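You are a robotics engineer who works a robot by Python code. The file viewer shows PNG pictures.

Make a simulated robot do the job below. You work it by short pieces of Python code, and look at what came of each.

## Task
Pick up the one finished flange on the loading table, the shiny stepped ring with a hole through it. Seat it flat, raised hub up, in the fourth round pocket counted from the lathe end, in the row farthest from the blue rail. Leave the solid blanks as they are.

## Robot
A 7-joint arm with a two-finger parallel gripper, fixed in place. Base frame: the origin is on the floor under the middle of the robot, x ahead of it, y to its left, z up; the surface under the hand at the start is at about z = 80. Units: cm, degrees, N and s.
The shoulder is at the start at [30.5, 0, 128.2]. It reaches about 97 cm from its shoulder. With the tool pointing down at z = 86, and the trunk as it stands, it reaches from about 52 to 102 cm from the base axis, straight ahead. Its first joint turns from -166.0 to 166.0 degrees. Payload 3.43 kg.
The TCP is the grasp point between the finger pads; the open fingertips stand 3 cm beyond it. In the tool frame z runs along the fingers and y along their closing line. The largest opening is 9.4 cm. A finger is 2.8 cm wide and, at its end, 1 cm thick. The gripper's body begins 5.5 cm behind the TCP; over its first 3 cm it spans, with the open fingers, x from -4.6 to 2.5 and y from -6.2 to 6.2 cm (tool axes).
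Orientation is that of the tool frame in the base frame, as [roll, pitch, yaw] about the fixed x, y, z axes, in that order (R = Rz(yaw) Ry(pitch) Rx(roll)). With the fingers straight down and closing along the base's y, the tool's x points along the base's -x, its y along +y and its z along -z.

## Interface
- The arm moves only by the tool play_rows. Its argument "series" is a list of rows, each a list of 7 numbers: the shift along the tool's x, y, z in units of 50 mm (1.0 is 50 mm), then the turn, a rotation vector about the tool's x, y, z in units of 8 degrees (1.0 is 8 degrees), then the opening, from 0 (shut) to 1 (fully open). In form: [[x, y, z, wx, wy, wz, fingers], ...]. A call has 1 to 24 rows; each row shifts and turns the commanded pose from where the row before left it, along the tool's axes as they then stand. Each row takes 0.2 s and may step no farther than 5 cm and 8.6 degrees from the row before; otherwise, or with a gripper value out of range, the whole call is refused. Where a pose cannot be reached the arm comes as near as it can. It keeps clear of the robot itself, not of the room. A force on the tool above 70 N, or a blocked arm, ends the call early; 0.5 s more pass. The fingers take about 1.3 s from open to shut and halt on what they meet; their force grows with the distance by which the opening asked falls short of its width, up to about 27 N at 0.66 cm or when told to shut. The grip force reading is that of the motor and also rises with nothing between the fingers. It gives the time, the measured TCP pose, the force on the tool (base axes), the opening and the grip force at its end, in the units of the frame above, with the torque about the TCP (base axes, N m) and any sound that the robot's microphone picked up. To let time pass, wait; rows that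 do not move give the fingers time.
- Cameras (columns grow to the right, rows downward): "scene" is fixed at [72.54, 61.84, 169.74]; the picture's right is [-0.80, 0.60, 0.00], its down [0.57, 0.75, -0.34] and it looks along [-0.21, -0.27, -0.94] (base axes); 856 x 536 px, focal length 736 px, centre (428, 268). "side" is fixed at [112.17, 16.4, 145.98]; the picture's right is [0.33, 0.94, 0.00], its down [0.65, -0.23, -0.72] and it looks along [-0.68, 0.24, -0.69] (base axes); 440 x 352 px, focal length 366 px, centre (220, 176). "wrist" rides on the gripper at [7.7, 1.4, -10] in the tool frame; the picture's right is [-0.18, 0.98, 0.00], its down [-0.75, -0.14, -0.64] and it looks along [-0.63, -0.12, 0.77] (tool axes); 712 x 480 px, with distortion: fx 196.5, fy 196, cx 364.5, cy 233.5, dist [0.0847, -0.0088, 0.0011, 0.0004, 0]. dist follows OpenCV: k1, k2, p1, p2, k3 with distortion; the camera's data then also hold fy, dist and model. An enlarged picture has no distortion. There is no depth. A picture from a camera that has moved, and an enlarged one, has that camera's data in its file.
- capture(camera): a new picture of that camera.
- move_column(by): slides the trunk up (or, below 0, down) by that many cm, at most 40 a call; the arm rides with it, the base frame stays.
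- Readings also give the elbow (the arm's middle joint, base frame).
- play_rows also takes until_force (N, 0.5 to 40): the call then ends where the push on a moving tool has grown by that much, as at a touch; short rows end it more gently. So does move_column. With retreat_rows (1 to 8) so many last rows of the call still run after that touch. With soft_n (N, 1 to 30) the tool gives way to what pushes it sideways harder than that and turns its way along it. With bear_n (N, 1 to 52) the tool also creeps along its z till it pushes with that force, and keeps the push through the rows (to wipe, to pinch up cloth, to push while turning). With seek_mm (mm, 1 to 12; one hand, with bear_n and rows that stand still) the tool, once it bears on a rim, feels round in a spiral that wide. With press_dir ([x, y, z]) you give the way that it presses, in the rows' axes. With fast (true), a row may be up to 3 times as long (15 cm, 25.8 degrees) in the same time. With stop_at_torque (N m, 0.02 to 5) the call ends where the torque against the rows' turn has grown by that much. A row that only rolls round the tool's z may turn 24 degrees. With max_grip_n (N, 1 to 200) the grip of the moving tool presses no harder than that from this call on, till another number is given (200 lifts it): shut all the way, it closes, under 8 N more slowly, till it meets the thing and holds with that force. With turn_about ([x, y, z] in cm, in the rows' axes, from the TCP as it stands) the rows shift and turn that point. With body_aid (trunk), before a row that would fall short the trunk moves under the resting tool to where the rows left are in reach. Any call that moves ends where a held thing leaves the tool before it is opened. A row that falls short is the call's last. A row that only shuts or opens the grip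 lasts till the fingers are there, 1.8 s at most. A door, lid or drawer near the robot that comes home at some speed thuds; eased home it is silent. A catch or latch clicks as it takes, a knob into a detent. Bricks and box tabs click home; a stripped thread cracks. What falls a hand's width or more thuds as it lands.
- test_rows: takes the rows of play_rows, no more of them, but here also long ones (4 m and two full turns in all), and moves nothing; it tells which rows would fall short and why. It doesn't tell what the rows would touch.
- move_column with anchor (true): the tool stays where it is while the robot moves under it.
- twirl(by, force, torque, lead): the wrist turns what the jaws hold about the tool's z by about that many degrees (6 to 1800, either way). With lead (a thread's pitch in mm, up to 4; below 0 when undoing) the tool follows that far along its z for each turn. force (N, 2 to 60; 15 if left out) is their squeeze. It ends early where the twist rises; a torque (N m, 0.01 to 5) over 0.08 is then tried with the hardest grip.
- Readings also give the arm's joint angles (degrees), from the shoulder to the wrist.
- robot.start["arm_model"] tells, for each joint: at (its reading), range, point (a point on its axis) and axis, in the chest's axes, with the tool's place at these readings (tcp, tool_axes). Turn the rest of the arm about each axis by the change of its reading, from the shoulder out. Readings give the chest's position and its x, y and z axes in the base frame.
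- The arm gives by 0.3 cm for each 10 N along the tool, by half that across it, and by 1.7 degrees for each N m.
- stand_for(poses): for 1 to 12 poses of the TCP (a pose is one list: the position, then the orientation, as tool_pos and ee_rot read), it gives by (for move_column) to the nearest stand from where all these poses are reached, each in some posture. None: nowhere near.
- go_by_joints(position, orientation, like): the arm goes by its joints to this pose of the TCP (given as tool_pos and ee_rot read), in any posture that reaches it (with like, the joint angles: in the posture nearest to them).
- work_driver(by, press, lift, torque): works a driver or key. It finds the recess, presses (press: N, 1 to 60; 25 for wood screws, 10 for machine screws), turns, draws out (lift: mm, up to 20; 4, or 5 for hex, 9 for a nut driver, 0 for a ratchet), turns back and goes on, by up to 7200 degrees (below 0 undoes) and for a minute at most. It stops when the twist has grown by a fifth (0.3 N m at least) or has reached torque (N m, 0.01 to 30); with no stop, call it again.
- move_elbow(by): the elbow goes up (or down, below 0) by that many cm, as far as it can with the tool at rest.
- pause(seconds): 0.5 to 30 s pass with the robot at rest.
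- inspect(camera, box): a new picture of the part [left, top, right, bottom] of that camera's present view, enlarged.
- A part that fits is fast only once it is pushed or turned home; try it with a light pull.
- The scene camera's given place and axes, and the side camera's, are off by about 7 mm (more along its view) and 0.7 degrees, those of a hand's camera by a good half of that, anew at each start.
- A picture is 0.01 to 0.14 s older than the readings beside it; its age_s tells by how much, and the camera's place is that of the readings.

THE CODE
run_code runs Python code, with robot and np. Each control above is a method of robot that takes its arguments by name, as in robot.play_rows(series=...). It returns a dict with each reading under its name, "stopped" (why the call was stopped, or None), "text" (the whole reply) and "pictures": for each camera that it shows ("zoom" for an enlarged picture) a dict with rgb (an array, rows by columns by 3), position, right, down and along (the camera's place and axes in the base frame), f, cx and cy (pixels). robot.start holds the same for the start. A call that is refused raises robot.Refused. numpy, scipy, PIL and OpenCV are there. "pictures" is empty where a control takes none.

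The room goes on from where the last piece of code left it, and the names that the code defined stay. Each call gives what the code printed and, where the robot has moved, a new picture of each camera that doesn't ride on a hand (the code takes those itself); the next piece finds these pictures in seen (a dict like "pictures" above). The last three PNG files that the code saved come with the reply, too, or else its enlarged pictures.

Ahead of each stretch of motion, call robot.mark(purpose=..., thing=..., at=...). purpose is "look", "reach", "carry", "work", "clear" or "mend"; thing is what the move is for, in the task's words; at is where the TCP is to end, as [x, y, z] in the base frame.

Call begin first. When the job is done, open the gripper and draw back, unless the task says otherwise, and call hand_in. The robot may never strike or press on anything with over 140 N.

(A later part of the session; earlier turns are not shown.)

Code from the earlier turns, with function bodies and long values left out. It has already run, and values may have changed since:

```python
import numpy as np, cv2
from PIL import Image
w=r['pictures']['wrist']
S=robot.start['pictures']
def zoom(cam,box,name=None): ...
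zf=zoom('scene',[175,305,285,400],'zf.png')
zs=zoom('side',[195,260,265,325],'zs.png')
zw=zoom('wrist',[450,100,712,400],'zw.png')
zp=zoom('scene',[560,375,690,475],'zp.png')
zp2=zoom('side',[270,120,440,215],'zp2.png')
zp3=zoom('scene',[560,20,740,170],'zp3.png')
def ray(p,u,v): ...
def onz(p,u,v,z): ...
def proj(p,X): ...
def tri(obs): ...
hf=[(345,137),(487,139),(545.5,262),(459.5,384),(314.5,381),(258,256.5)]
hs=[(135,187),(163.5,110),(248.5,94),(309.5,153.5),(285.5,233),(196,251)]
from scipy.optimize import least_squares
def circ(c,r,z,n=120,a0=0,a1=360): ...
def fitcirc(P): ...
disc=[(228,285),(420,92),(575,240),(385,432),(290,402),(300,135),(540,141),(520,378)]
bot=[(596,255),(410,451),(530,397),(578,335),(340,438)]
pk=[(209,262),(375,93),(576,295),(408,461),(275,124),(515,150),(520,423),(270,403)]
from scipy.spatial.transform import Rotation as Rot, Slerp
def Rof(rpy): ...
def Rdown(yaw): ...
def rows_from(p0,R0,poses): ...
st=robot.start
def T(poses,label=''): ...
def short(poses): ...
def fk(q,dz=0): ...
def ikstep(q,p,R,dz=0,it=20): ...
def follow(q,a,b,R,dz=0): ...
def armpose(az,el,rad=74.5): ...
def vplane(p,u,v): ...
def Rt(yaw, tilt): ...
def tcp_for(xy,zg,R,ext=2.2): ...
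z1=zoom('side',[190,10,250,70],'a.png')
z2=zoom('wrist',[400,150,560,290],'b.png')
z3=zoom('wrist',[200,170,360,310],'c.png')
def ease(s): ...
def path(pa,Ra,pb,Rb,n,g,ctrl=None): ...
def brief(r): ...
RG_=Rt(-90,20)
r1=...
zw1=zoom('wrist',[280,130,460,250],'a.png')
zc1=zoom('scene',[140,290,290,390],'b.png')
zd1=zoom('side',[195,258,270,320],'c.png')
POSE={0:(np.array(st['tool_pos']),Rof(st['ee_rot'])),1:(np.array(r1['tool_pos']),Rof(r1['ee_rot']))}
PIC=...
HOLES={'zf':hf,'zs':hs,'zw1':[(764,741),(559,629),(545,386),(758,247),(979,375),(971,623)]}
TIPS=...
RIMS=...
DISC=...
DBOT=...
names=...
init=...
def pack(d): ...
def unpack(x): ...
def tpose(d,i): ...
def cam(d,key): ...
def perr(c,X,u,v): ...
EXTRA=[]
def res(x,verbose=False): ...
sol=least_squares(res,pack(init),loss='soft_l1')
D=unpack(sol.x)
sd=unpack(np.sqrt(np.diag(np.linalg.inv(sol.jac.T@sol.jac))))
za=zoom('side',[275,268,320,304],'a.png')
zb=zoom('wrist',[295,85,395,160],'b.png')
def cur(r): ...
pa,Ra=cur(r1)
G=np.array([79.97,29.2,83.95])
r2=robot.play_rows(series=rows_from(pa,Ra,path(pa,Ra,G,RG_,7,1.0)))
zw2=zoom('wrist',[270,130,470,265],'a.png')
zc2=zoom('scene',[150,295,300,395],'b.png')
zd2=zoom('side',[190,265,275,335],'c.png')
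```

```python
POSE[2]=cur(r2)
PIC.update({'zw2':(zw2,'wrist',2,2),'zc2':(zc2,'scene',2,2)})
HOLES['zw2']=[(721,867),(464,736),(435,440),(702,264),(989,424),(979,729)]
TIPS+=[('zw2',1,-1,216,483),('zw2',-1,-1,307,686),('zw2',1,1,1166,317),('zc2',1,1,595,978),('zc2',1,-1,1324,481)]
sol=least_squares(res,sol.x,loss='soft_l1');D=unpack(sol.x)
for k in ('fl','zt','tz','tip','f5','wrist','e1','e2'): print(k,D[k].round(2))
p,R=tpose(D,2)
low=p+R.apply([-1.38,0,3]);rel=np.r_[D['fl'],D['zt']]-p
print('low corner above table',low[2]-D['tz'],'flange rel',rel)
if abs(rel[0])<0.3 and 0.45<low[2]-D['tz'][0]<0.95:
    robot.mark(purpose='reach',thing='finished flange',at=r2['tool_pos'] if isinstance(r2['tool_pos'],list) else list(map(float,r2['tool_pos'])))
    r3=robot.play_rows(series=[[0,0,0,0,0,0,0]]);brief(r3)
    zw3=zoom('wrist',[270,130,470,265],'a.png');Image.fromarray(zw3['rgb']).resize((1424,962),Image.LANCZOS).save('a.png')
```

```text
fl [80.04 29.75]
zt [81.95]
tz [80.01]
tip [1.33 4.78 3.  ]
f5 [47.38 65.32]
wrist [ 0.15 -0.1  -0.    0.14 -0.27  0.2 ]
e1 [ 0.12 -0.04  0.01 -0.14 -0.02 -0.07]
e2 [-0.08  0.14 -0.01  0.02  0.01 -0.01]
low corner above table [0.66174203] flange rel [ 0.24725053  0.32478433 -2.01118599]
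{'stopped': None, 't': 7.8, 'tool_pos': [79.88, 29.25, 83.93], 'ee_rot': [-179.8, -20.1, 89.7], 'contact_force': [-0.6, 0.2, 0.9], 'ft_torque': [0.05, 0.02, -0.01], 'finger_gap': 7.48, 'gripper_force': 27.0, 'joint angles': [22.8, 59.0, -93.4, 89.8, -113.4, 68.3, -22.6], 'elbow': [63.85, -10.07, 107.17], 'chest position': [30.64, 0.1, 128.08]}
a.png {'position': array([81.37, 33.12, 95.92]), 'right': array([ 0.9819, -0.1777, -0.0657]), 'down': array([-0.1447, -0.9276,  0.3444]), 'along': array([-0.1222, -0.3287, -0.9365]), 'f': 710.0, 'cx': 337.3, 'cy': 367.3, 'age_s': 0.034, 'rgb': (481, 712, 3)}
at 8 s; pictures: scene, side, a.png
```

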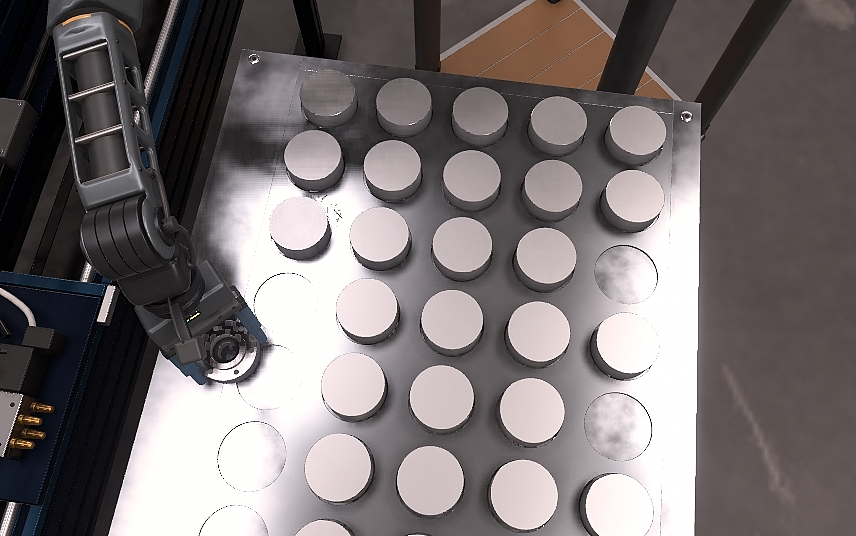

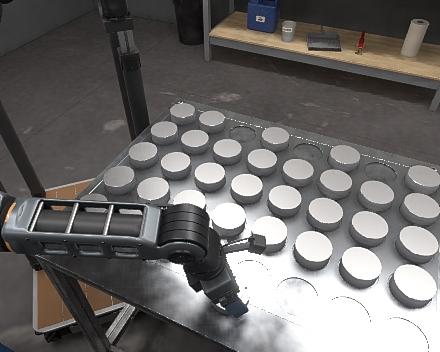

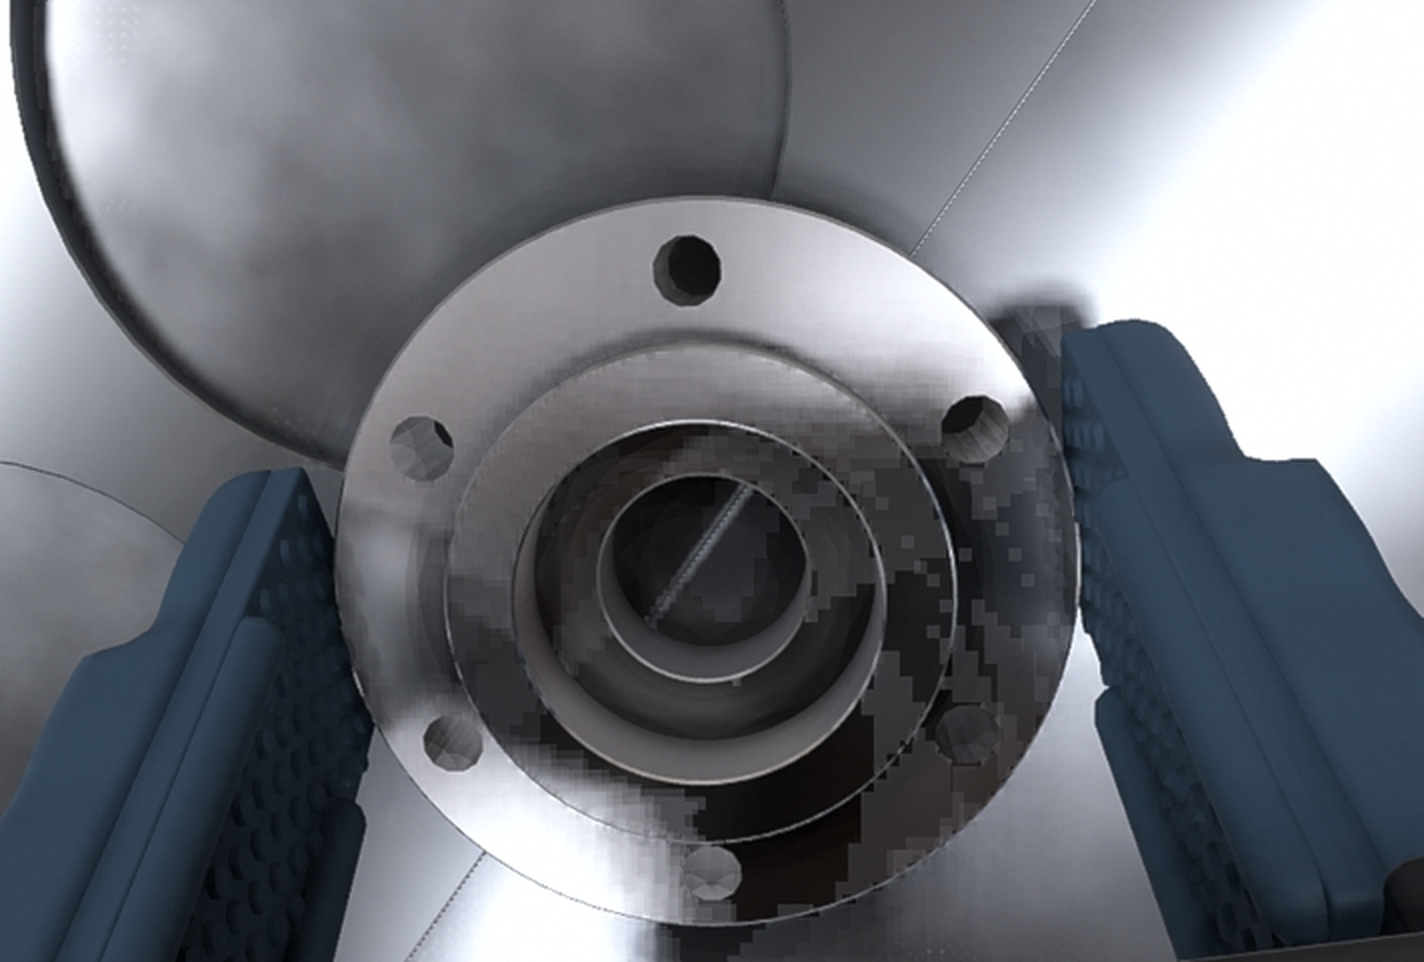

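```python
PIC.update({'S':(S['scene'],'scene',0,1),'Sd':(S['side'],'side',0,1)})
Cs,Cd=cam(D,'S'),cam(D,'Sd')
for a,b in (((625,342.5),(275.5,136)),((538,331.5),(262,160)),((532,409.5),(298,169.5)),((353,384),(269.5,230.5))):
    print(tri([(Cs,*a),(Cd,*b)]))
pa,Ra=cur(r3)
PK=np.array([47.38,65.32]); off=np.array([0.05,0.35])
stop=np.r_[PK-off+[3,-6],91.0]
def bez(Pts,n):
    Pts=np.array(Pts,float);u=np.linspace(0,1,400)
    from math import comb
    m=len(Pts)-1;B=sum(comb(m,i)*((1-u)**(m-i)*u**i)[:,None]*Pts[i] for i in range(m+1))
    L=np.r_[0,np.cumsum(np.linalg.norm(np.diff(B,axis=0),axis=1))]
    s=ease(np.arange(1,n+1)/n)*L[-1]
    return np.c_[[np.interp(s,L,B[:,k]) for k in range(3)]].T
W=bez([pa,pa+[0,0,9],pa+[0,0,10],[66,44,93],stop],20)
print(W.round(1))
poses=[(p,Ra,0.0) for p in W]
rows=rows_from(pa,Ra,poses)
for ex in ([0,0],[-.7,1.0]):
    fin=[(np.r_[PK-off+ex,89],Ra,0),(np.r_[PK-off+ex,83.2],Ra,0),(np.r_[PK-off+ex+[0,-3],96],Ra,1)]
    print(robot.test_rows(series=rows_from(pa,Ra,poses+fin))['text'])
```

```text
(array([40.84491964, 58.25850632, 82.79781291]), [np.float64(0.00602921537730677), np.float64(0.006029215377303417)])
(array([48.17463486, 50.82237301, 82.21647472]), [np.float64(0.0010819208650856532), np.float64(0.0010819208650891972)])
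(array([54.8840223 , 57.70687105, 82.5070744 ]), [np.float64(0.009518696228698676), np.float64(0.009518696228702033)])
(array([69.95152997, 42.59155754, 82.59214526]), [np.float64(0.004344942758464326), np.float64(0.004344942758478428)])
[[79.9 29.3 84.3]
 [79.9 29.3 85.2]
 [79.8 29.3 86.8]
 [79.6 29.6 89. ]
 [78.4 30.8 91.2]
 [76.3 33.  92.3]
 [74.1 35.3 92.7]
 [71.9 37.6 92.8]
 [69.6 39.9 92.8]
 [67.4 42.1 92.7]
 [65.1 44.4 92.6]
 [62.9 46.7 92.4]
 [60.6 48.9 92.2]
 [58.3 51.2 91.9]
 [56.1 53.4 91.7]
 [54.  55.4 91.5]
 [52.4 57.  91.3]
 [51.3 58.1 91.1]
 [50.6 58.7 91. ]
 [50.3 59.  91. ]]
every row is in reach
every row is in reach
at 8 s; pictures: scene, side
```

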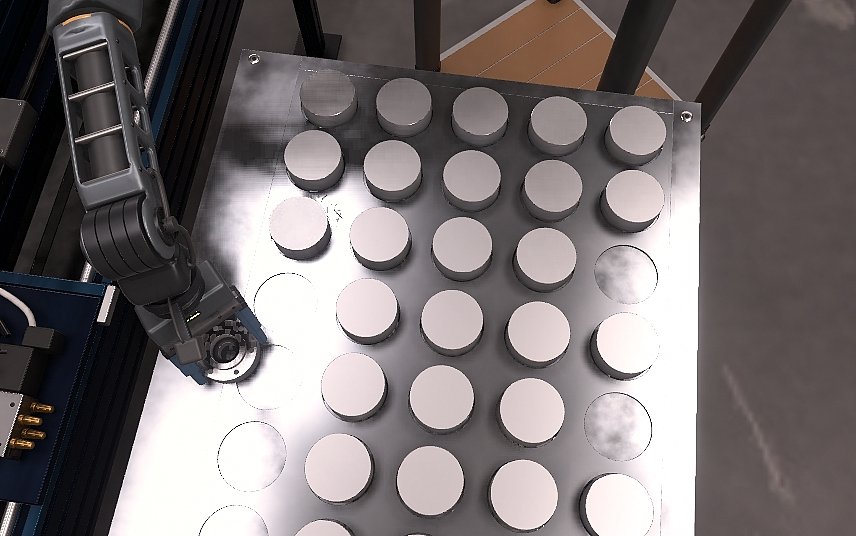

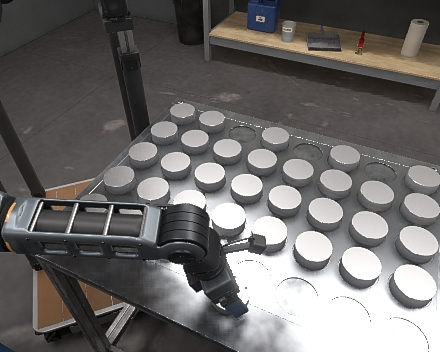

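```python
robot.mark(purpose='carry',thing='finished flange',at=[float(x) for x in stop])
r4=robot.play_rows(series=rows);brief(r4)
w4=robot.capture(camera='wrist')['pictures']['wrist']
Image.fromarray(w4['rgb']).resize((1424,960),Image.LANCZOS).save('w.png')
zw4=zoom('wrist',[220,70,490,265],'a.png');Image.fromarray(zw4['rgb']).resize((1424,962),Image.LANCZOS).save('a.png')
zc4=zoom('scene',[510,315,690,470],'b.png');Image.fromarray(zc4['rgb']).resize((1712,1072),Image.LANCZOS).save('b.png')
```

```text
{'stopped': 'stopped in row 7: the held thing left the tool; the commanded pose is now the measured one', 't': 9.6, 'tool_pos': [77.2, 32.26, 91.76], 'ee_rot': [-179.6, -20.1, 89.6], 'contact_force': [-0.1, -1.0, 0.2], 'ft_torque': [0.02, 0.0, 0.0], 'finger_gap': 4.44, 'gripper_force': 0.1, 'joint angles': [20.6, 63.6, -89.5, 98.7, -111.4, 74.7, -13.2], 'elbow': [65.84, -9.04, 110.24], 'chest position': [30.64, 0.12, 128.1]}
a.png {'position': array([ 78.86,  35.9 , 103.74]), 'right': array([ 0.9817, -0.1788, -0.0654]), 'down': array([-0.1456, -0.926 ,  0.3482]), 'along': array([-0.1228, -0.3323, -0.9351]), 'f': 503.1, 'cx': 378.2, 'cy': 400.4, 'age_s': 0.03, 'rgb': (481, 712, 3)}
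b.png {'position': array([ 72.54,  61.84, 169.74]), 'right': array([-0.7972,  0.6037,  0.    ]), 'down': array([ 0.5676,  0.7497, -0.3403]), 'along': array([-0.2054, -0.2713, -0.9403]), 'f': 2546.3, 'cx': -166.8, 'cy': -162.5, 'age_s': 0.099, 'rgb': (536, 856, 3)}
at 10 s; pictures: scene, side, w.png, a.png, b.png
```

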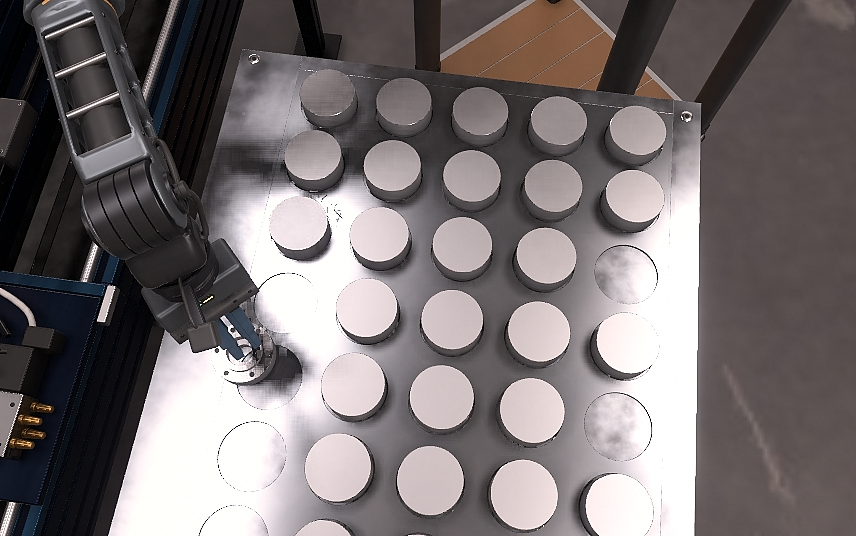

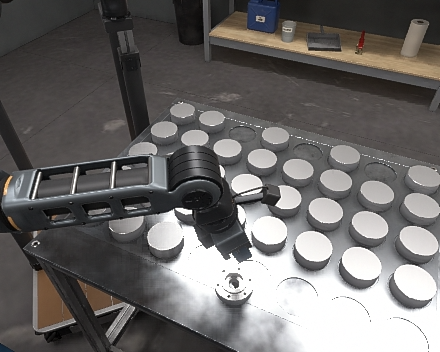

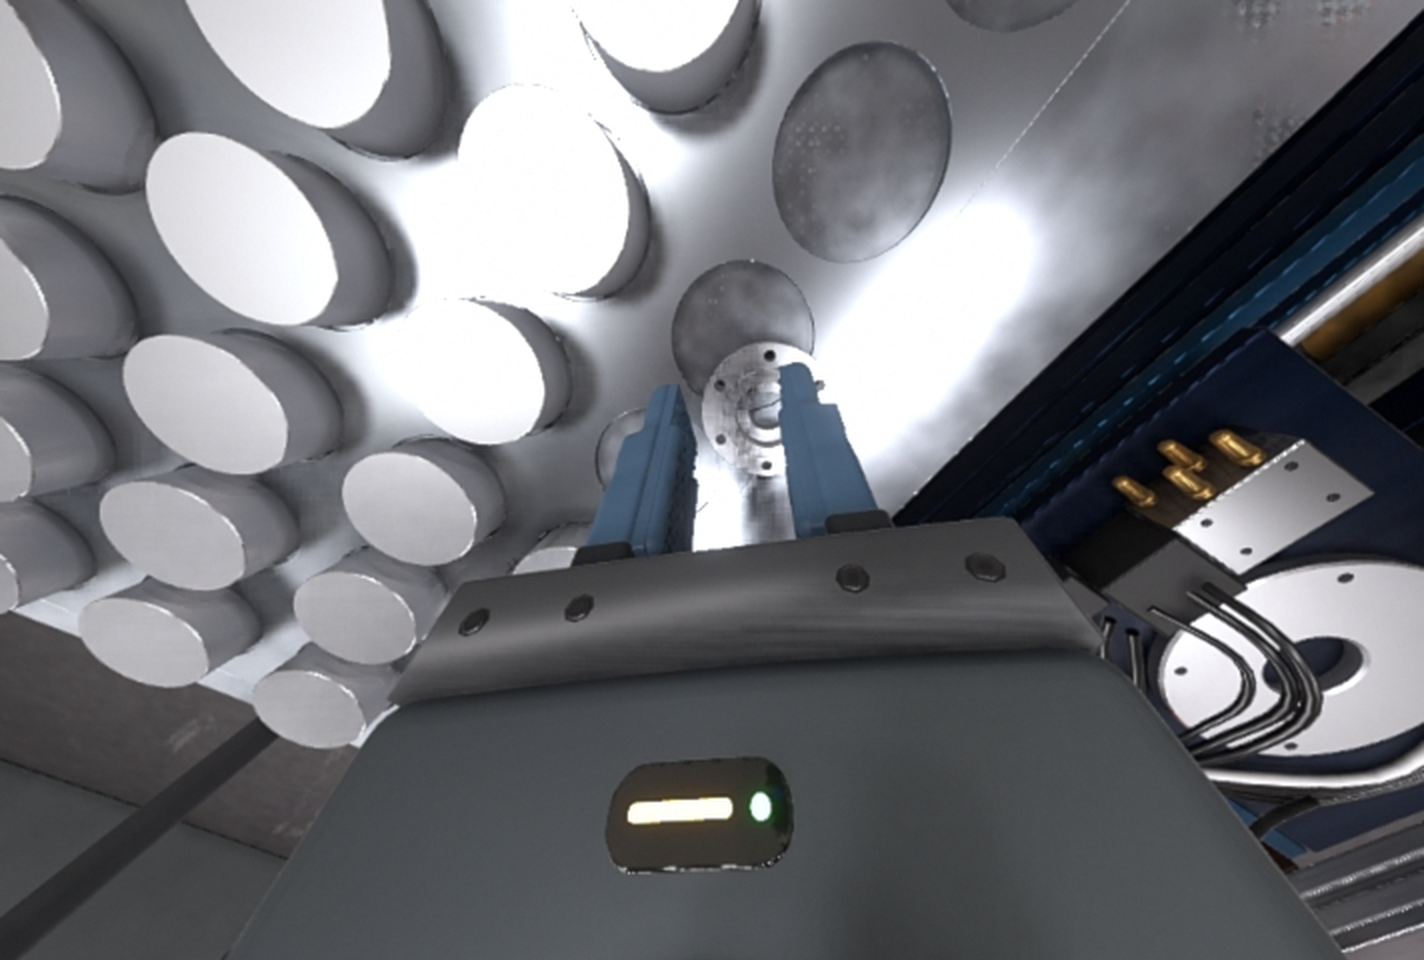

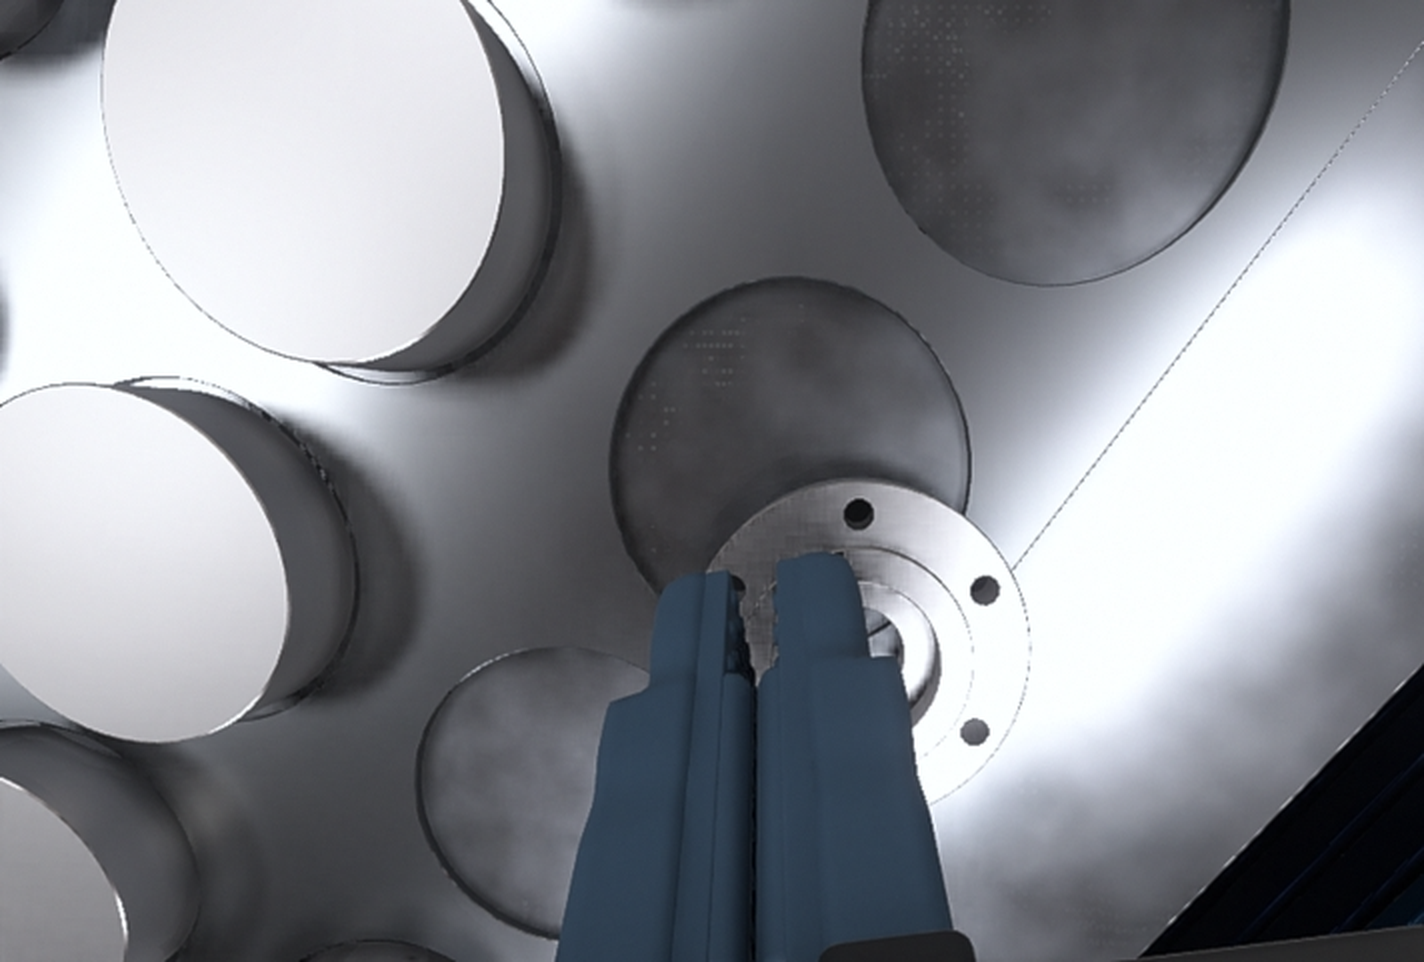

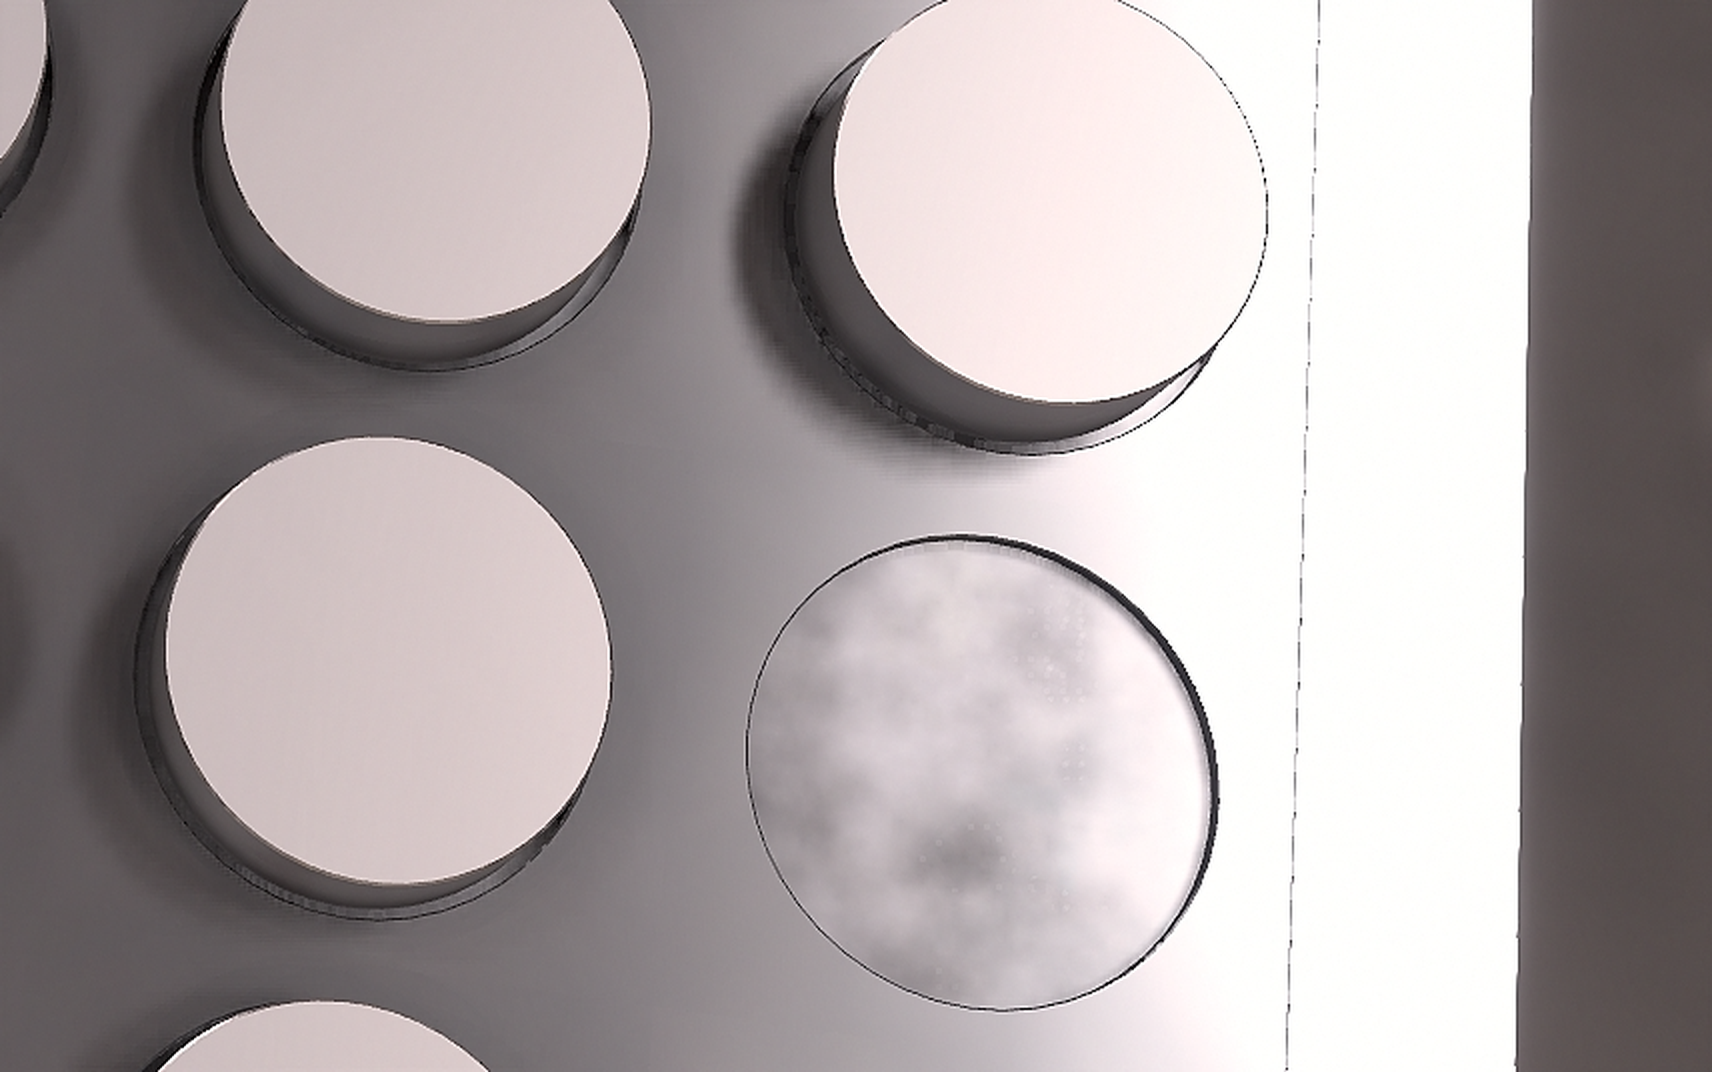

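```python
print(r3['text']);print(r4['text'])
POSE[3]=cur(r3);POSE[4]=cur(r4)
PIC.update({'zw3':(zw3,'wrist',3,2),'zw4':(zw4,'wrist',4,2)})
def intool(key,u,v,axis,val):
    c=cam(D,key);p,R=tpose(D,PIC[key][2]);o=R.inv().apply(c['position']-p);d=R.inv().apply(ray(c,u,v))
    return o+d*(val-o[axis])/d[axis]
for k,pts in (('zw2',[(216,483),(1166,317),(150,635),(1248,458)]),('zw3',[(302,467),(1062,333),(248,618),(1128,478)])):
    print(k,[intool(k,u,v,0,1.36).round(2) for u,v in pts])
zc5=zoom('scene',[185,305,315,405],'b.png');Image.fromarray(zc5['rgb']).resize((1712,1072),Image.LANCZOS).save('b.png')
zd5=zoom('side',[195,245,275,315],'c.png');Image.fromarray(zd5['rgb']).resize((1320,1056),Image.LANCZOS).save('c.png')
zw5=zoom('wrist',[320,155,440,250],'a.png');Image.fromarray(zw5['rgb']).resize((1424,962),Image.LANCZOS).save('a.png')
```

```text
t: 7.8
tool_pos: [79.88, 29.25, 83.93]
ee_rot: [-179.8, -20.1, 89.7]
contact_force: [-0.6, 0.2, 0.9]
mean force: [-0.14, 0.29, 0.05]
ft_torque: [0.05, 0.02, -0.01]
finger_gap: 7.48
gripper_force: 27.0
joint angles: [22.8, 59.0, -93.4, 89.8, -113.4, 68.3, -22.6]
elbow: [63.85, -10.07, 107.17]
joints allow a turn about the tool's z of: [220.0, -150.0]
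trunk travel left (down, up): [-39.7, 9.3]
chest position: [30.64, 0.1, 128.08]
chest axes: [[1.0, 0.0, -0.0016], [0.0, 1.0, -0.0003], [0.0016, 0.0003, 1.0]]
t: 9.6
tool_pos: [77.2, 32.26, 91.76]
ee_rot: [-179.6, -20.1, 89.6]
contact_force: [-0.1, -1.0, 0.2]
ft_torque: [0.02, 0.0, 0.0]
finger_gap: 4.44
gripper_force: 0.1
joint angles: [20.6, 63.6, -89.5, 98.7, -111.4, 74.7, -13.2]
elbow: [65.84, -9.04, 110.24]
joints allow a turn about the tool's z of: [210.0, -160.0]
trunk travel left (down, up): [-39.7, 9.3]
chest position: [30.64, 0.12, 128.1]
chest axes: [[1.0, 0.0005, -0.0016], [-0.0005, 1.0, -0.0003], [0.0016, 0.0003, 1.0]]
stopped in row 7: the held thing left the tool; the commanded pose is now the measured one
zw2 [array([ 1.36, -4.54,  2.65]), array([1.36, 4.85, 2.72]), array([ 1.36, -4.45,  0.02]), array([1.36, 4.81, 0.07])]
zw3 [array([ 1.36, -3.87,  3.13]), array([1.36, 3.92, 3.15]), array([ 1.36, -3.8 ,  0.42]), array([1.36, 3.89, 0.38])]
b.png {'position': array([ 72.54,  61.84, 169.74]), 'right': array([-0.7972,  0.6037,  0.    ]), 'down': array([ 0.5676,  0.7497, -0.3403]), 'along': array([-0.2054, -0.2713, -0.9403]), 'f': 3946.7, 'cx': 1382.1, 'cy': -198.3, 'age_s': 0.099, 'rgb': (536, 856, 3)}
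c.png {'position': array([112.17,  16.4 , 145.98]), 'right': array([0.3345, 0.9424, 0.    ]), 'down': array([ 0.6546, -0.2324, -0.7194]), 'along': array([-0.6779,  0.2406, -0.6946]), 'f': 1838.6, 'cx': 144.6, 'cy': -347.0, 'age_s': 0.071, 'rgb': (352, 440, 3)}
a.png {'position': array([ 78.86,  35.9 , 103.74]), 'right': array([ 0.9817, -0.1788, -0.0654]), 'down': array([-0.1456, -0.926 ,  0.3482]), 'along': array([-0.1228, -0.3323, -0.9351]), 'f': 1002.8, 'cx': 278.7, 'cy': 396.8, 'age_s': 0.03, 'rgb': (481, 712, 3)}
at 10 s; pictures: b.png, c.png, a.png
```

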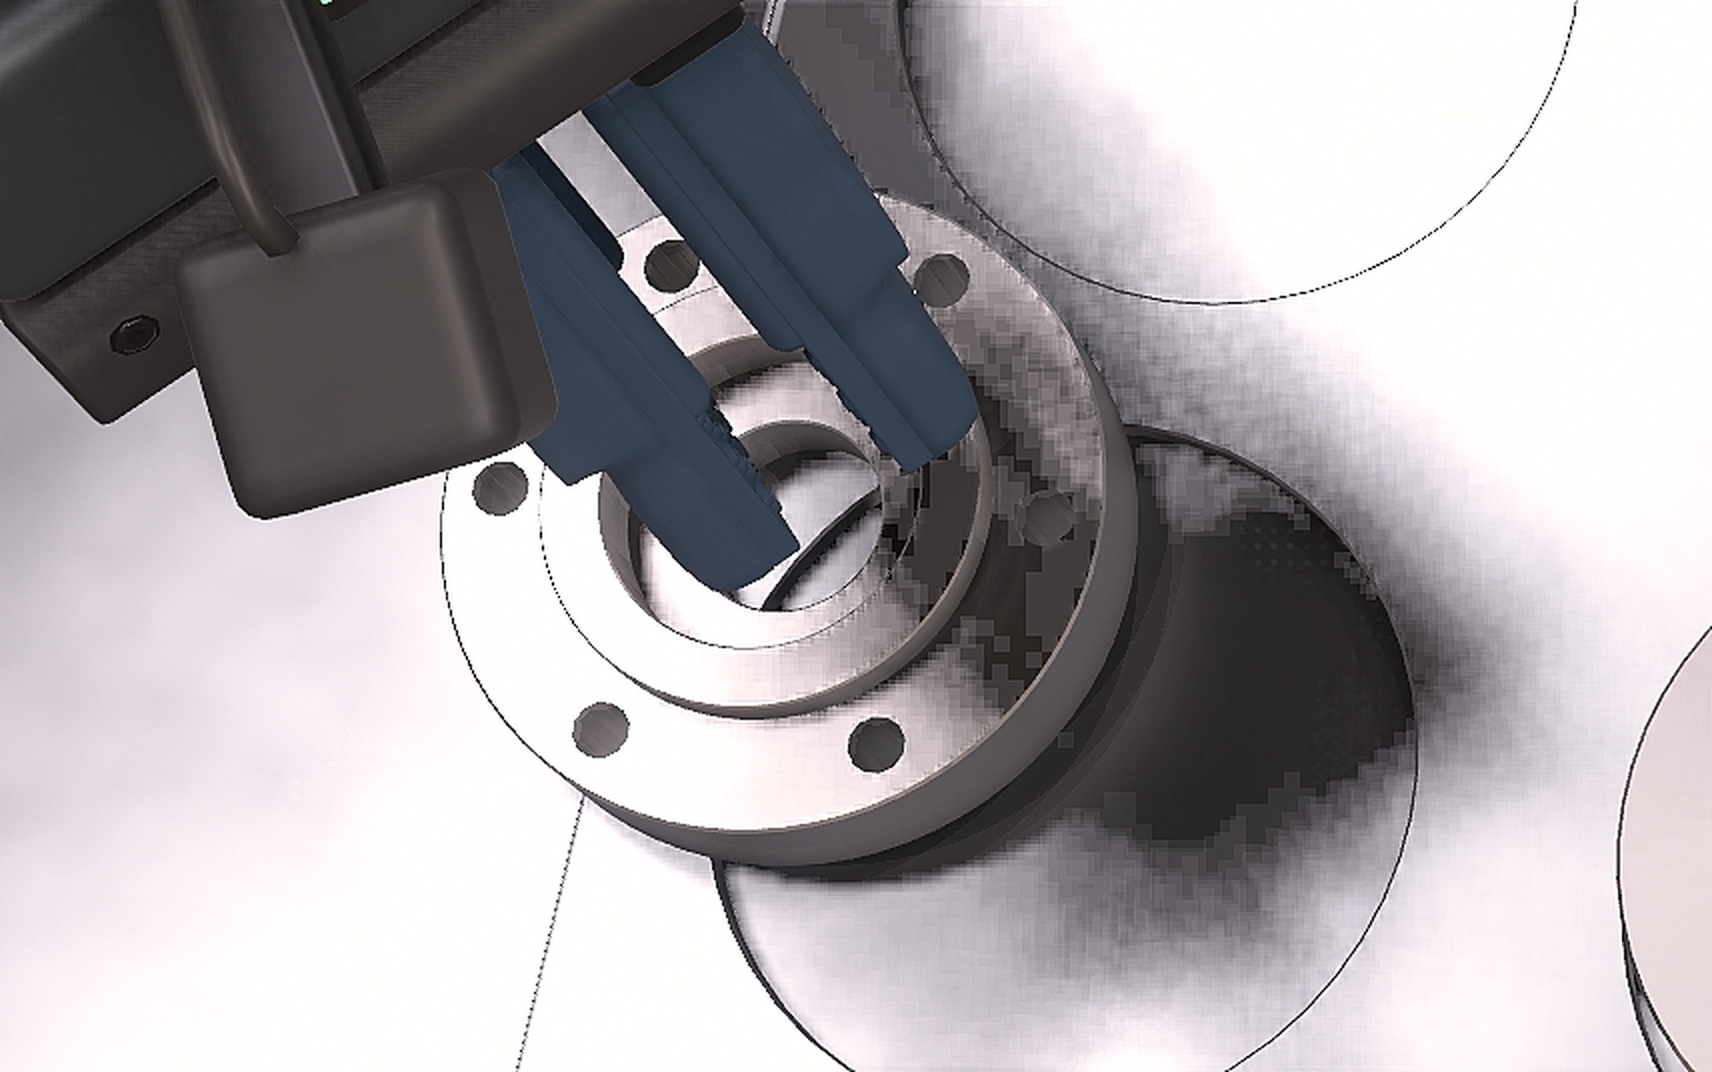

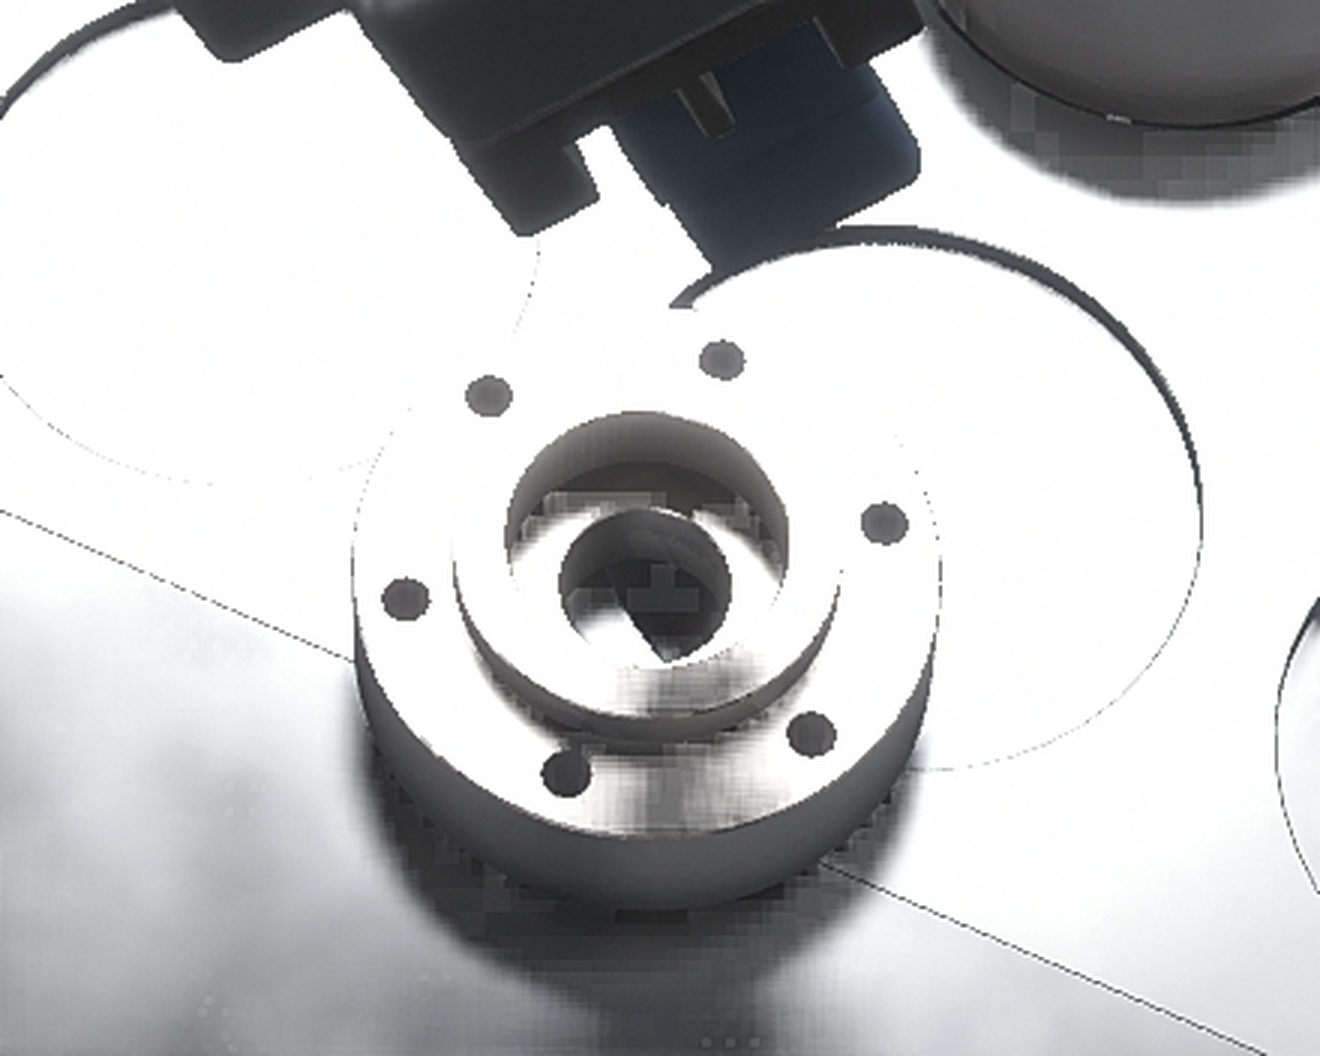

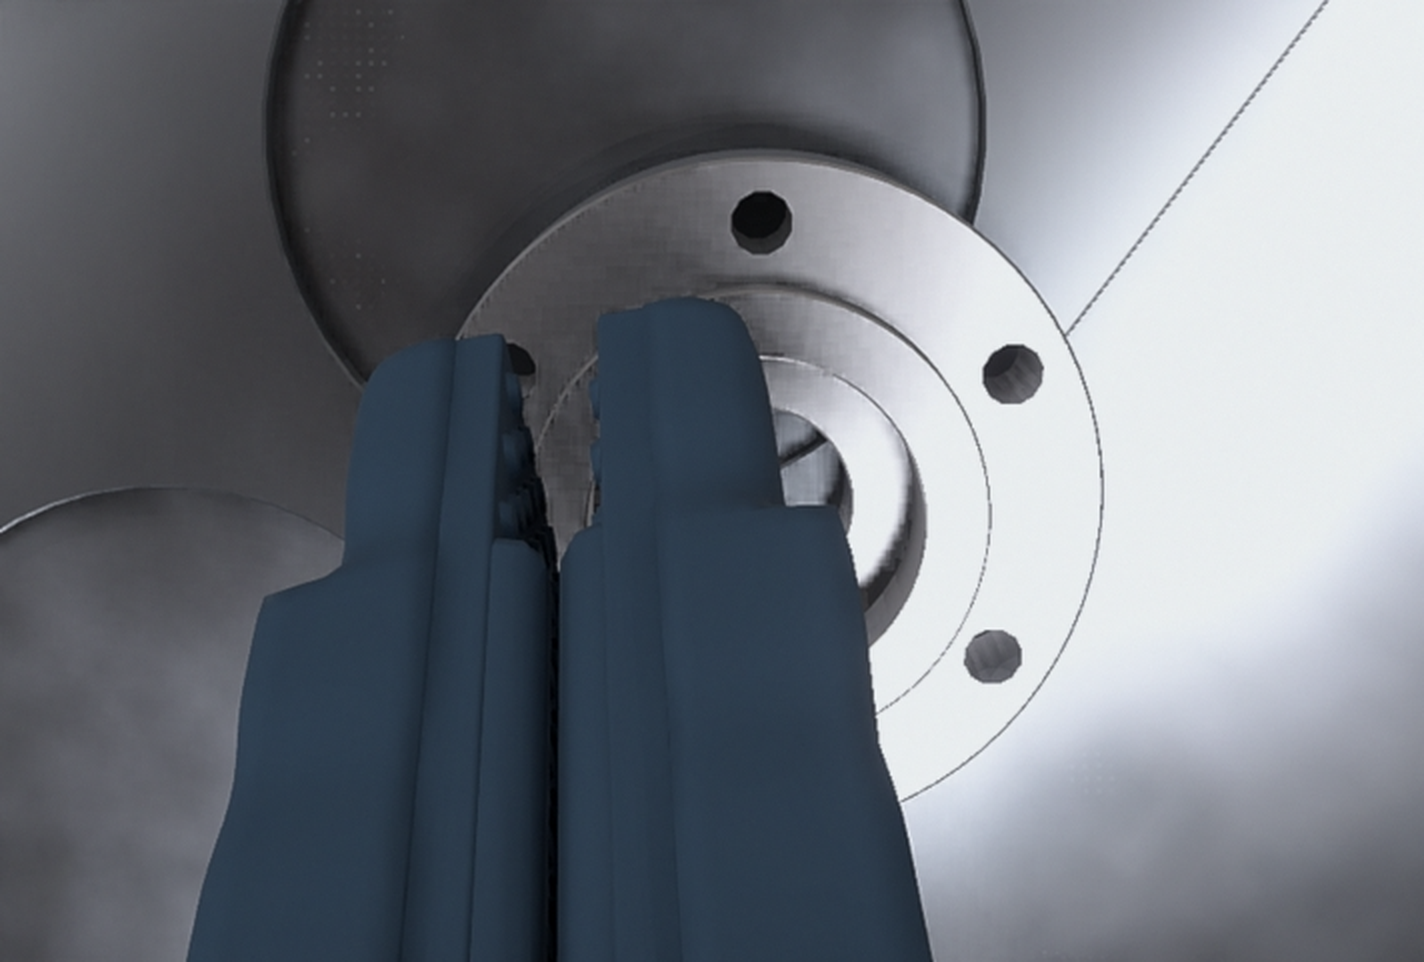

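```python
# one fixed nominal hand-eye for all wrist pictures
ws=[(w,0),(zw1,1),(zw2,2),(zw3,3),(zw4,4)]
LP=np.mean([POSE[i][1].inv().apply(p['position']-POSE[i][0]) for p,i in ws],0)
LR=Rot.from_matrix([POSE[i][1].inv().as_matrix()@np.c_[p['right'],p['down'],p['along']] for p,i in ws]).mean()
print([POSE[i][1].inv().apply(p['position']-POSE[i][0]).round(2) for p,i in ws],LP)
def cam(d,key):
    pic,c,i,s=PIC[key];o=dict(pic);e=d[c];A=np.c_[pic['right'],pic['down'],pic['along']]
    if c=='wrist':
        p2,R2=tpose(d,i);o['position']=p2+R2.apply(LP+e[:3]);A=(R2*Rot.from_rotvec(e[3:],degrees=True)*LR).as_matrix()
    else:
        o['position']=pic['position']+e[:3];A=Rot.from_rotvec(e[3:],degrees=True).as_matrix()@A
    o['right'],o['down'],o['along']=A.T
    for k in ('f','cx','cy'): o[k]=pic[k]*s
    if 'fy' in pic:o['fy']=pic['fy']*s
    return o
PIC.update({'zc5':(zc5,'scene',4,2),'zd5':(zd5,'side',4,3),'zw5':(zw5,'wrist',4,2)})
RIMS+=[('zw4','n5',[(610,465),(790,277),(971,465),(665,332),(915,330),(655,590)]),('zw2','n5',[(13,20),(60,240),(200,402),(340,470),(792,70),(779,185)])]
sol=least_squares(res,sol.x,loss='soft_l1');D=unpack(sol.x)
for k in ('fl','zt','tz','tip','dr','pr','f5','wrist','e1','e2','e4'): print(k,D[k].round(2))
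for k,pts in (('zw2',[(216,483),(1166,317),(150,635),(1248,458)]),('zw3',[(302,467),(1062,333),(248,618),(1128,478)]),('zw5',[(504,335),(598,315),(495,540),(603,525)])):
    print(k,[intool(k,u,v,0,D['tip'][0]).round(2) for u,v in pts])
h5c=[(672,265),(941,280),(1047,517),(876,744),(600,729),(500,488)]
h5d=[(405,599),(489,396),(722,359),(884,523),(811,733),(566,774)]
H5=np.array([tri([(cam(D,'zc5'),*a),(cam(D,'zd5'),*b)])[0] for a,b in zip(h5c,h5d)]);print(H5.round(2),H5.mean(0))
print([onz(cam(D,'zw5'),u,v,D['zt'][0]).round(2) for u,v in [(762,222),(1013,374),(993,656)]])
```

```text
[array([  7.75,   1.23, -10.01]), array([ 7.75,  1.37, -9.86]), array([ 7.53,  1.51, -9.96]), array([ 7.76,  1.44, -9.93]), array([  7.55,   1.56, -10.01])] [ 7.66833443  1.42288784 -9.9533063 ]
fl [79.97 29.82]
zt [81.94]
tz [80.01]
tip [1.36 4.8  2.99]
dr [3.75]
pr [4.06]
f5 [47.33 65.3 ]
wrist [ 0.13 -0.11  0.05  0.24 -0.16  0.2 ]
e1 [-0.    0.12 -0.    0.01  0.01 -0.09]
e2 [-0.04  0.06 -0.04 -0.   -0.01  0.04]
e4 [ 0.1  -0.16  0.08 -0.02 -0.02 -0.  ]
zw2 [array([ 1.36, -4.78,  2.98]), array([1.36, 4.81, 3.01]), array([ 1.36, -4.69,  0.3 ]), array([1.36, 4.77, 0.31])]
zw3 [array([ 1.36, -3.85,  3.  ]), array([1.36, 3.84, 3.05]), array([ 1.36, -3.77,  0.32]), array([1.36, 3.82, 0.3 ])]
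zw5 [array([ 1.36, -0.34,  2.98]), array([1.36, 0.34, 3.04]), array([ 1.36, -0.33,  0.34]), array([1.36, 0.33, 0.32])]
[[77.84 28.07 81.91]
 [75.47 30.08 81.92]
 [75.99 33.16 81.92]
 [78.94 34.21 81.93]
 [81.32 32.2  81.96]
 [80.78 29.14 81.94]] [78.39169594 31.14357468 81.93073149]
[array([78.93, 34.23, 81.94]), array([81.32, 32.22, 81.94]), array([80.78, 29.14, 81.94])]
at 10 s; pictures: none, as the robot has not moved
```

```python
F2=H5.mean(0)[:2]
pa,Ra=cur(r4)
G2=np.array([F2[0],F2[1]-0.45,83.46])
robot.mark(purpose='mend',thing='finished flange',at=G2.tolist())
hv=G2+[0,0,3.6]
r5=robot.play_rows(series=rows_from(pa,Ra,path(pa,Ra,hv,RG_,9,1.0,ctrl=G2+[0,0,7])));brief(r5)
if r5['stopped'] is None and r5['finger_gap']>9.2:
    pa,Ra=cur(r5)
    r6=robot.play_rows(series=rows_from(pa,Ra,path(pa,Ra,G2,RG_,9,1.0)),until_force=4);brief(r6)
    zw6=zoom('wrist',[270,130,470,265],'a.png');Image.fromarray(zw6['rgb']).resize((1424,962),Image.LANCZOS).save('a.png')
    zc6=zoom('scene',[165,295,315,395],'b.png');Image.fromarray(zc6['rgb']).resize((1712,1072),Image.LANCZOS).save('b.png')
    zd6=zoom('side',[195,258,280,328],'c.png');Image.fromarray(zd6['rgb']).resize((1320,1056),Image.LANCZOS).save('c.png')
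```

```text
{'stopped': None, 't': 12.2, 'tool_pos': [78.37, 30.55, 87.04], 'ee_rot': [179.8, -19.8, 90.1], 'contact_force': [0.6, 0.4, 0.6], 'ft_torque': [0.03, 0.04, 0.01], 'finger_gap': 9.38, 'gripper_force': 0.0, 'joint angles': [22.2, 61.0, -92.7, 94.6, -113.4, 70.9, -17.9], 'elbow': [64.26, -9.65, 108.53], 'chest position': [30.64, 0.1, 128.1]}
{'stopped': None, 't': 14.3, 'tool_pos': [78.47, 30.75, 83.54], 'ee_rot': [179.8, -19.8, 90.1], 'contact_force': [0.0, -0.8, 0.1], 'ft_torque': [-0.01, -0.01, 0.01], 'finger_gap': 9.38, 'gripper_force': 0.1, 'joint angles': [21.6, 58.8, -94.4, 91.0, -114.9, 67.9, -19.9], 'elbow': [63.91, -8.92, 107.22], 'chest position': [30.64, 0.11, 128.1]}
a.png {'position': array([79.81, 34.48, 95.5 ]), 'right': array([ 0.9831, -0.1735, -0.0576]), 'down': array([-0.1431, -0.9265,  0.3481]), 'along': array([-0.1137, -0.334 , -0.9357]), 'f': 710.0, 'cx': 337.3, 'cy': 367.3, 'age_s': 0.046, 'rgb': (481, 712, 3)}
b.png {'position': array([ 72.54,  61.84, 169.74]), 'right': array([-0.7972,  0.6037,  0.    ]), 'down': array([ 0.5676,  0.7497, -0.3403]), 'along': array([-0.2054, -0.2713, -0.9403]), 'f': 3946.7, 'cx': 1435.7, 'cy': -144.7, 'age_s': 0.081, 'rgb': (536, 856, 3)}
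c.png {'position': array([112.17,  16.4 , 145.98]), 'right': array([0.3345, 0.9424, 0.    ]), 'down': array([ 0.6546, -0.2324, -0.7194]), 'along': array([-0.6779,  0.2406, -0.6946]), 'f': 1838.6, 'cx': 132.0, 'cy': -412.3, 'age_s': 0.053, 'rgb': (352, 440, 3)}
at 14 s; pictures: scene, side, a.png, b.png, c.png
```

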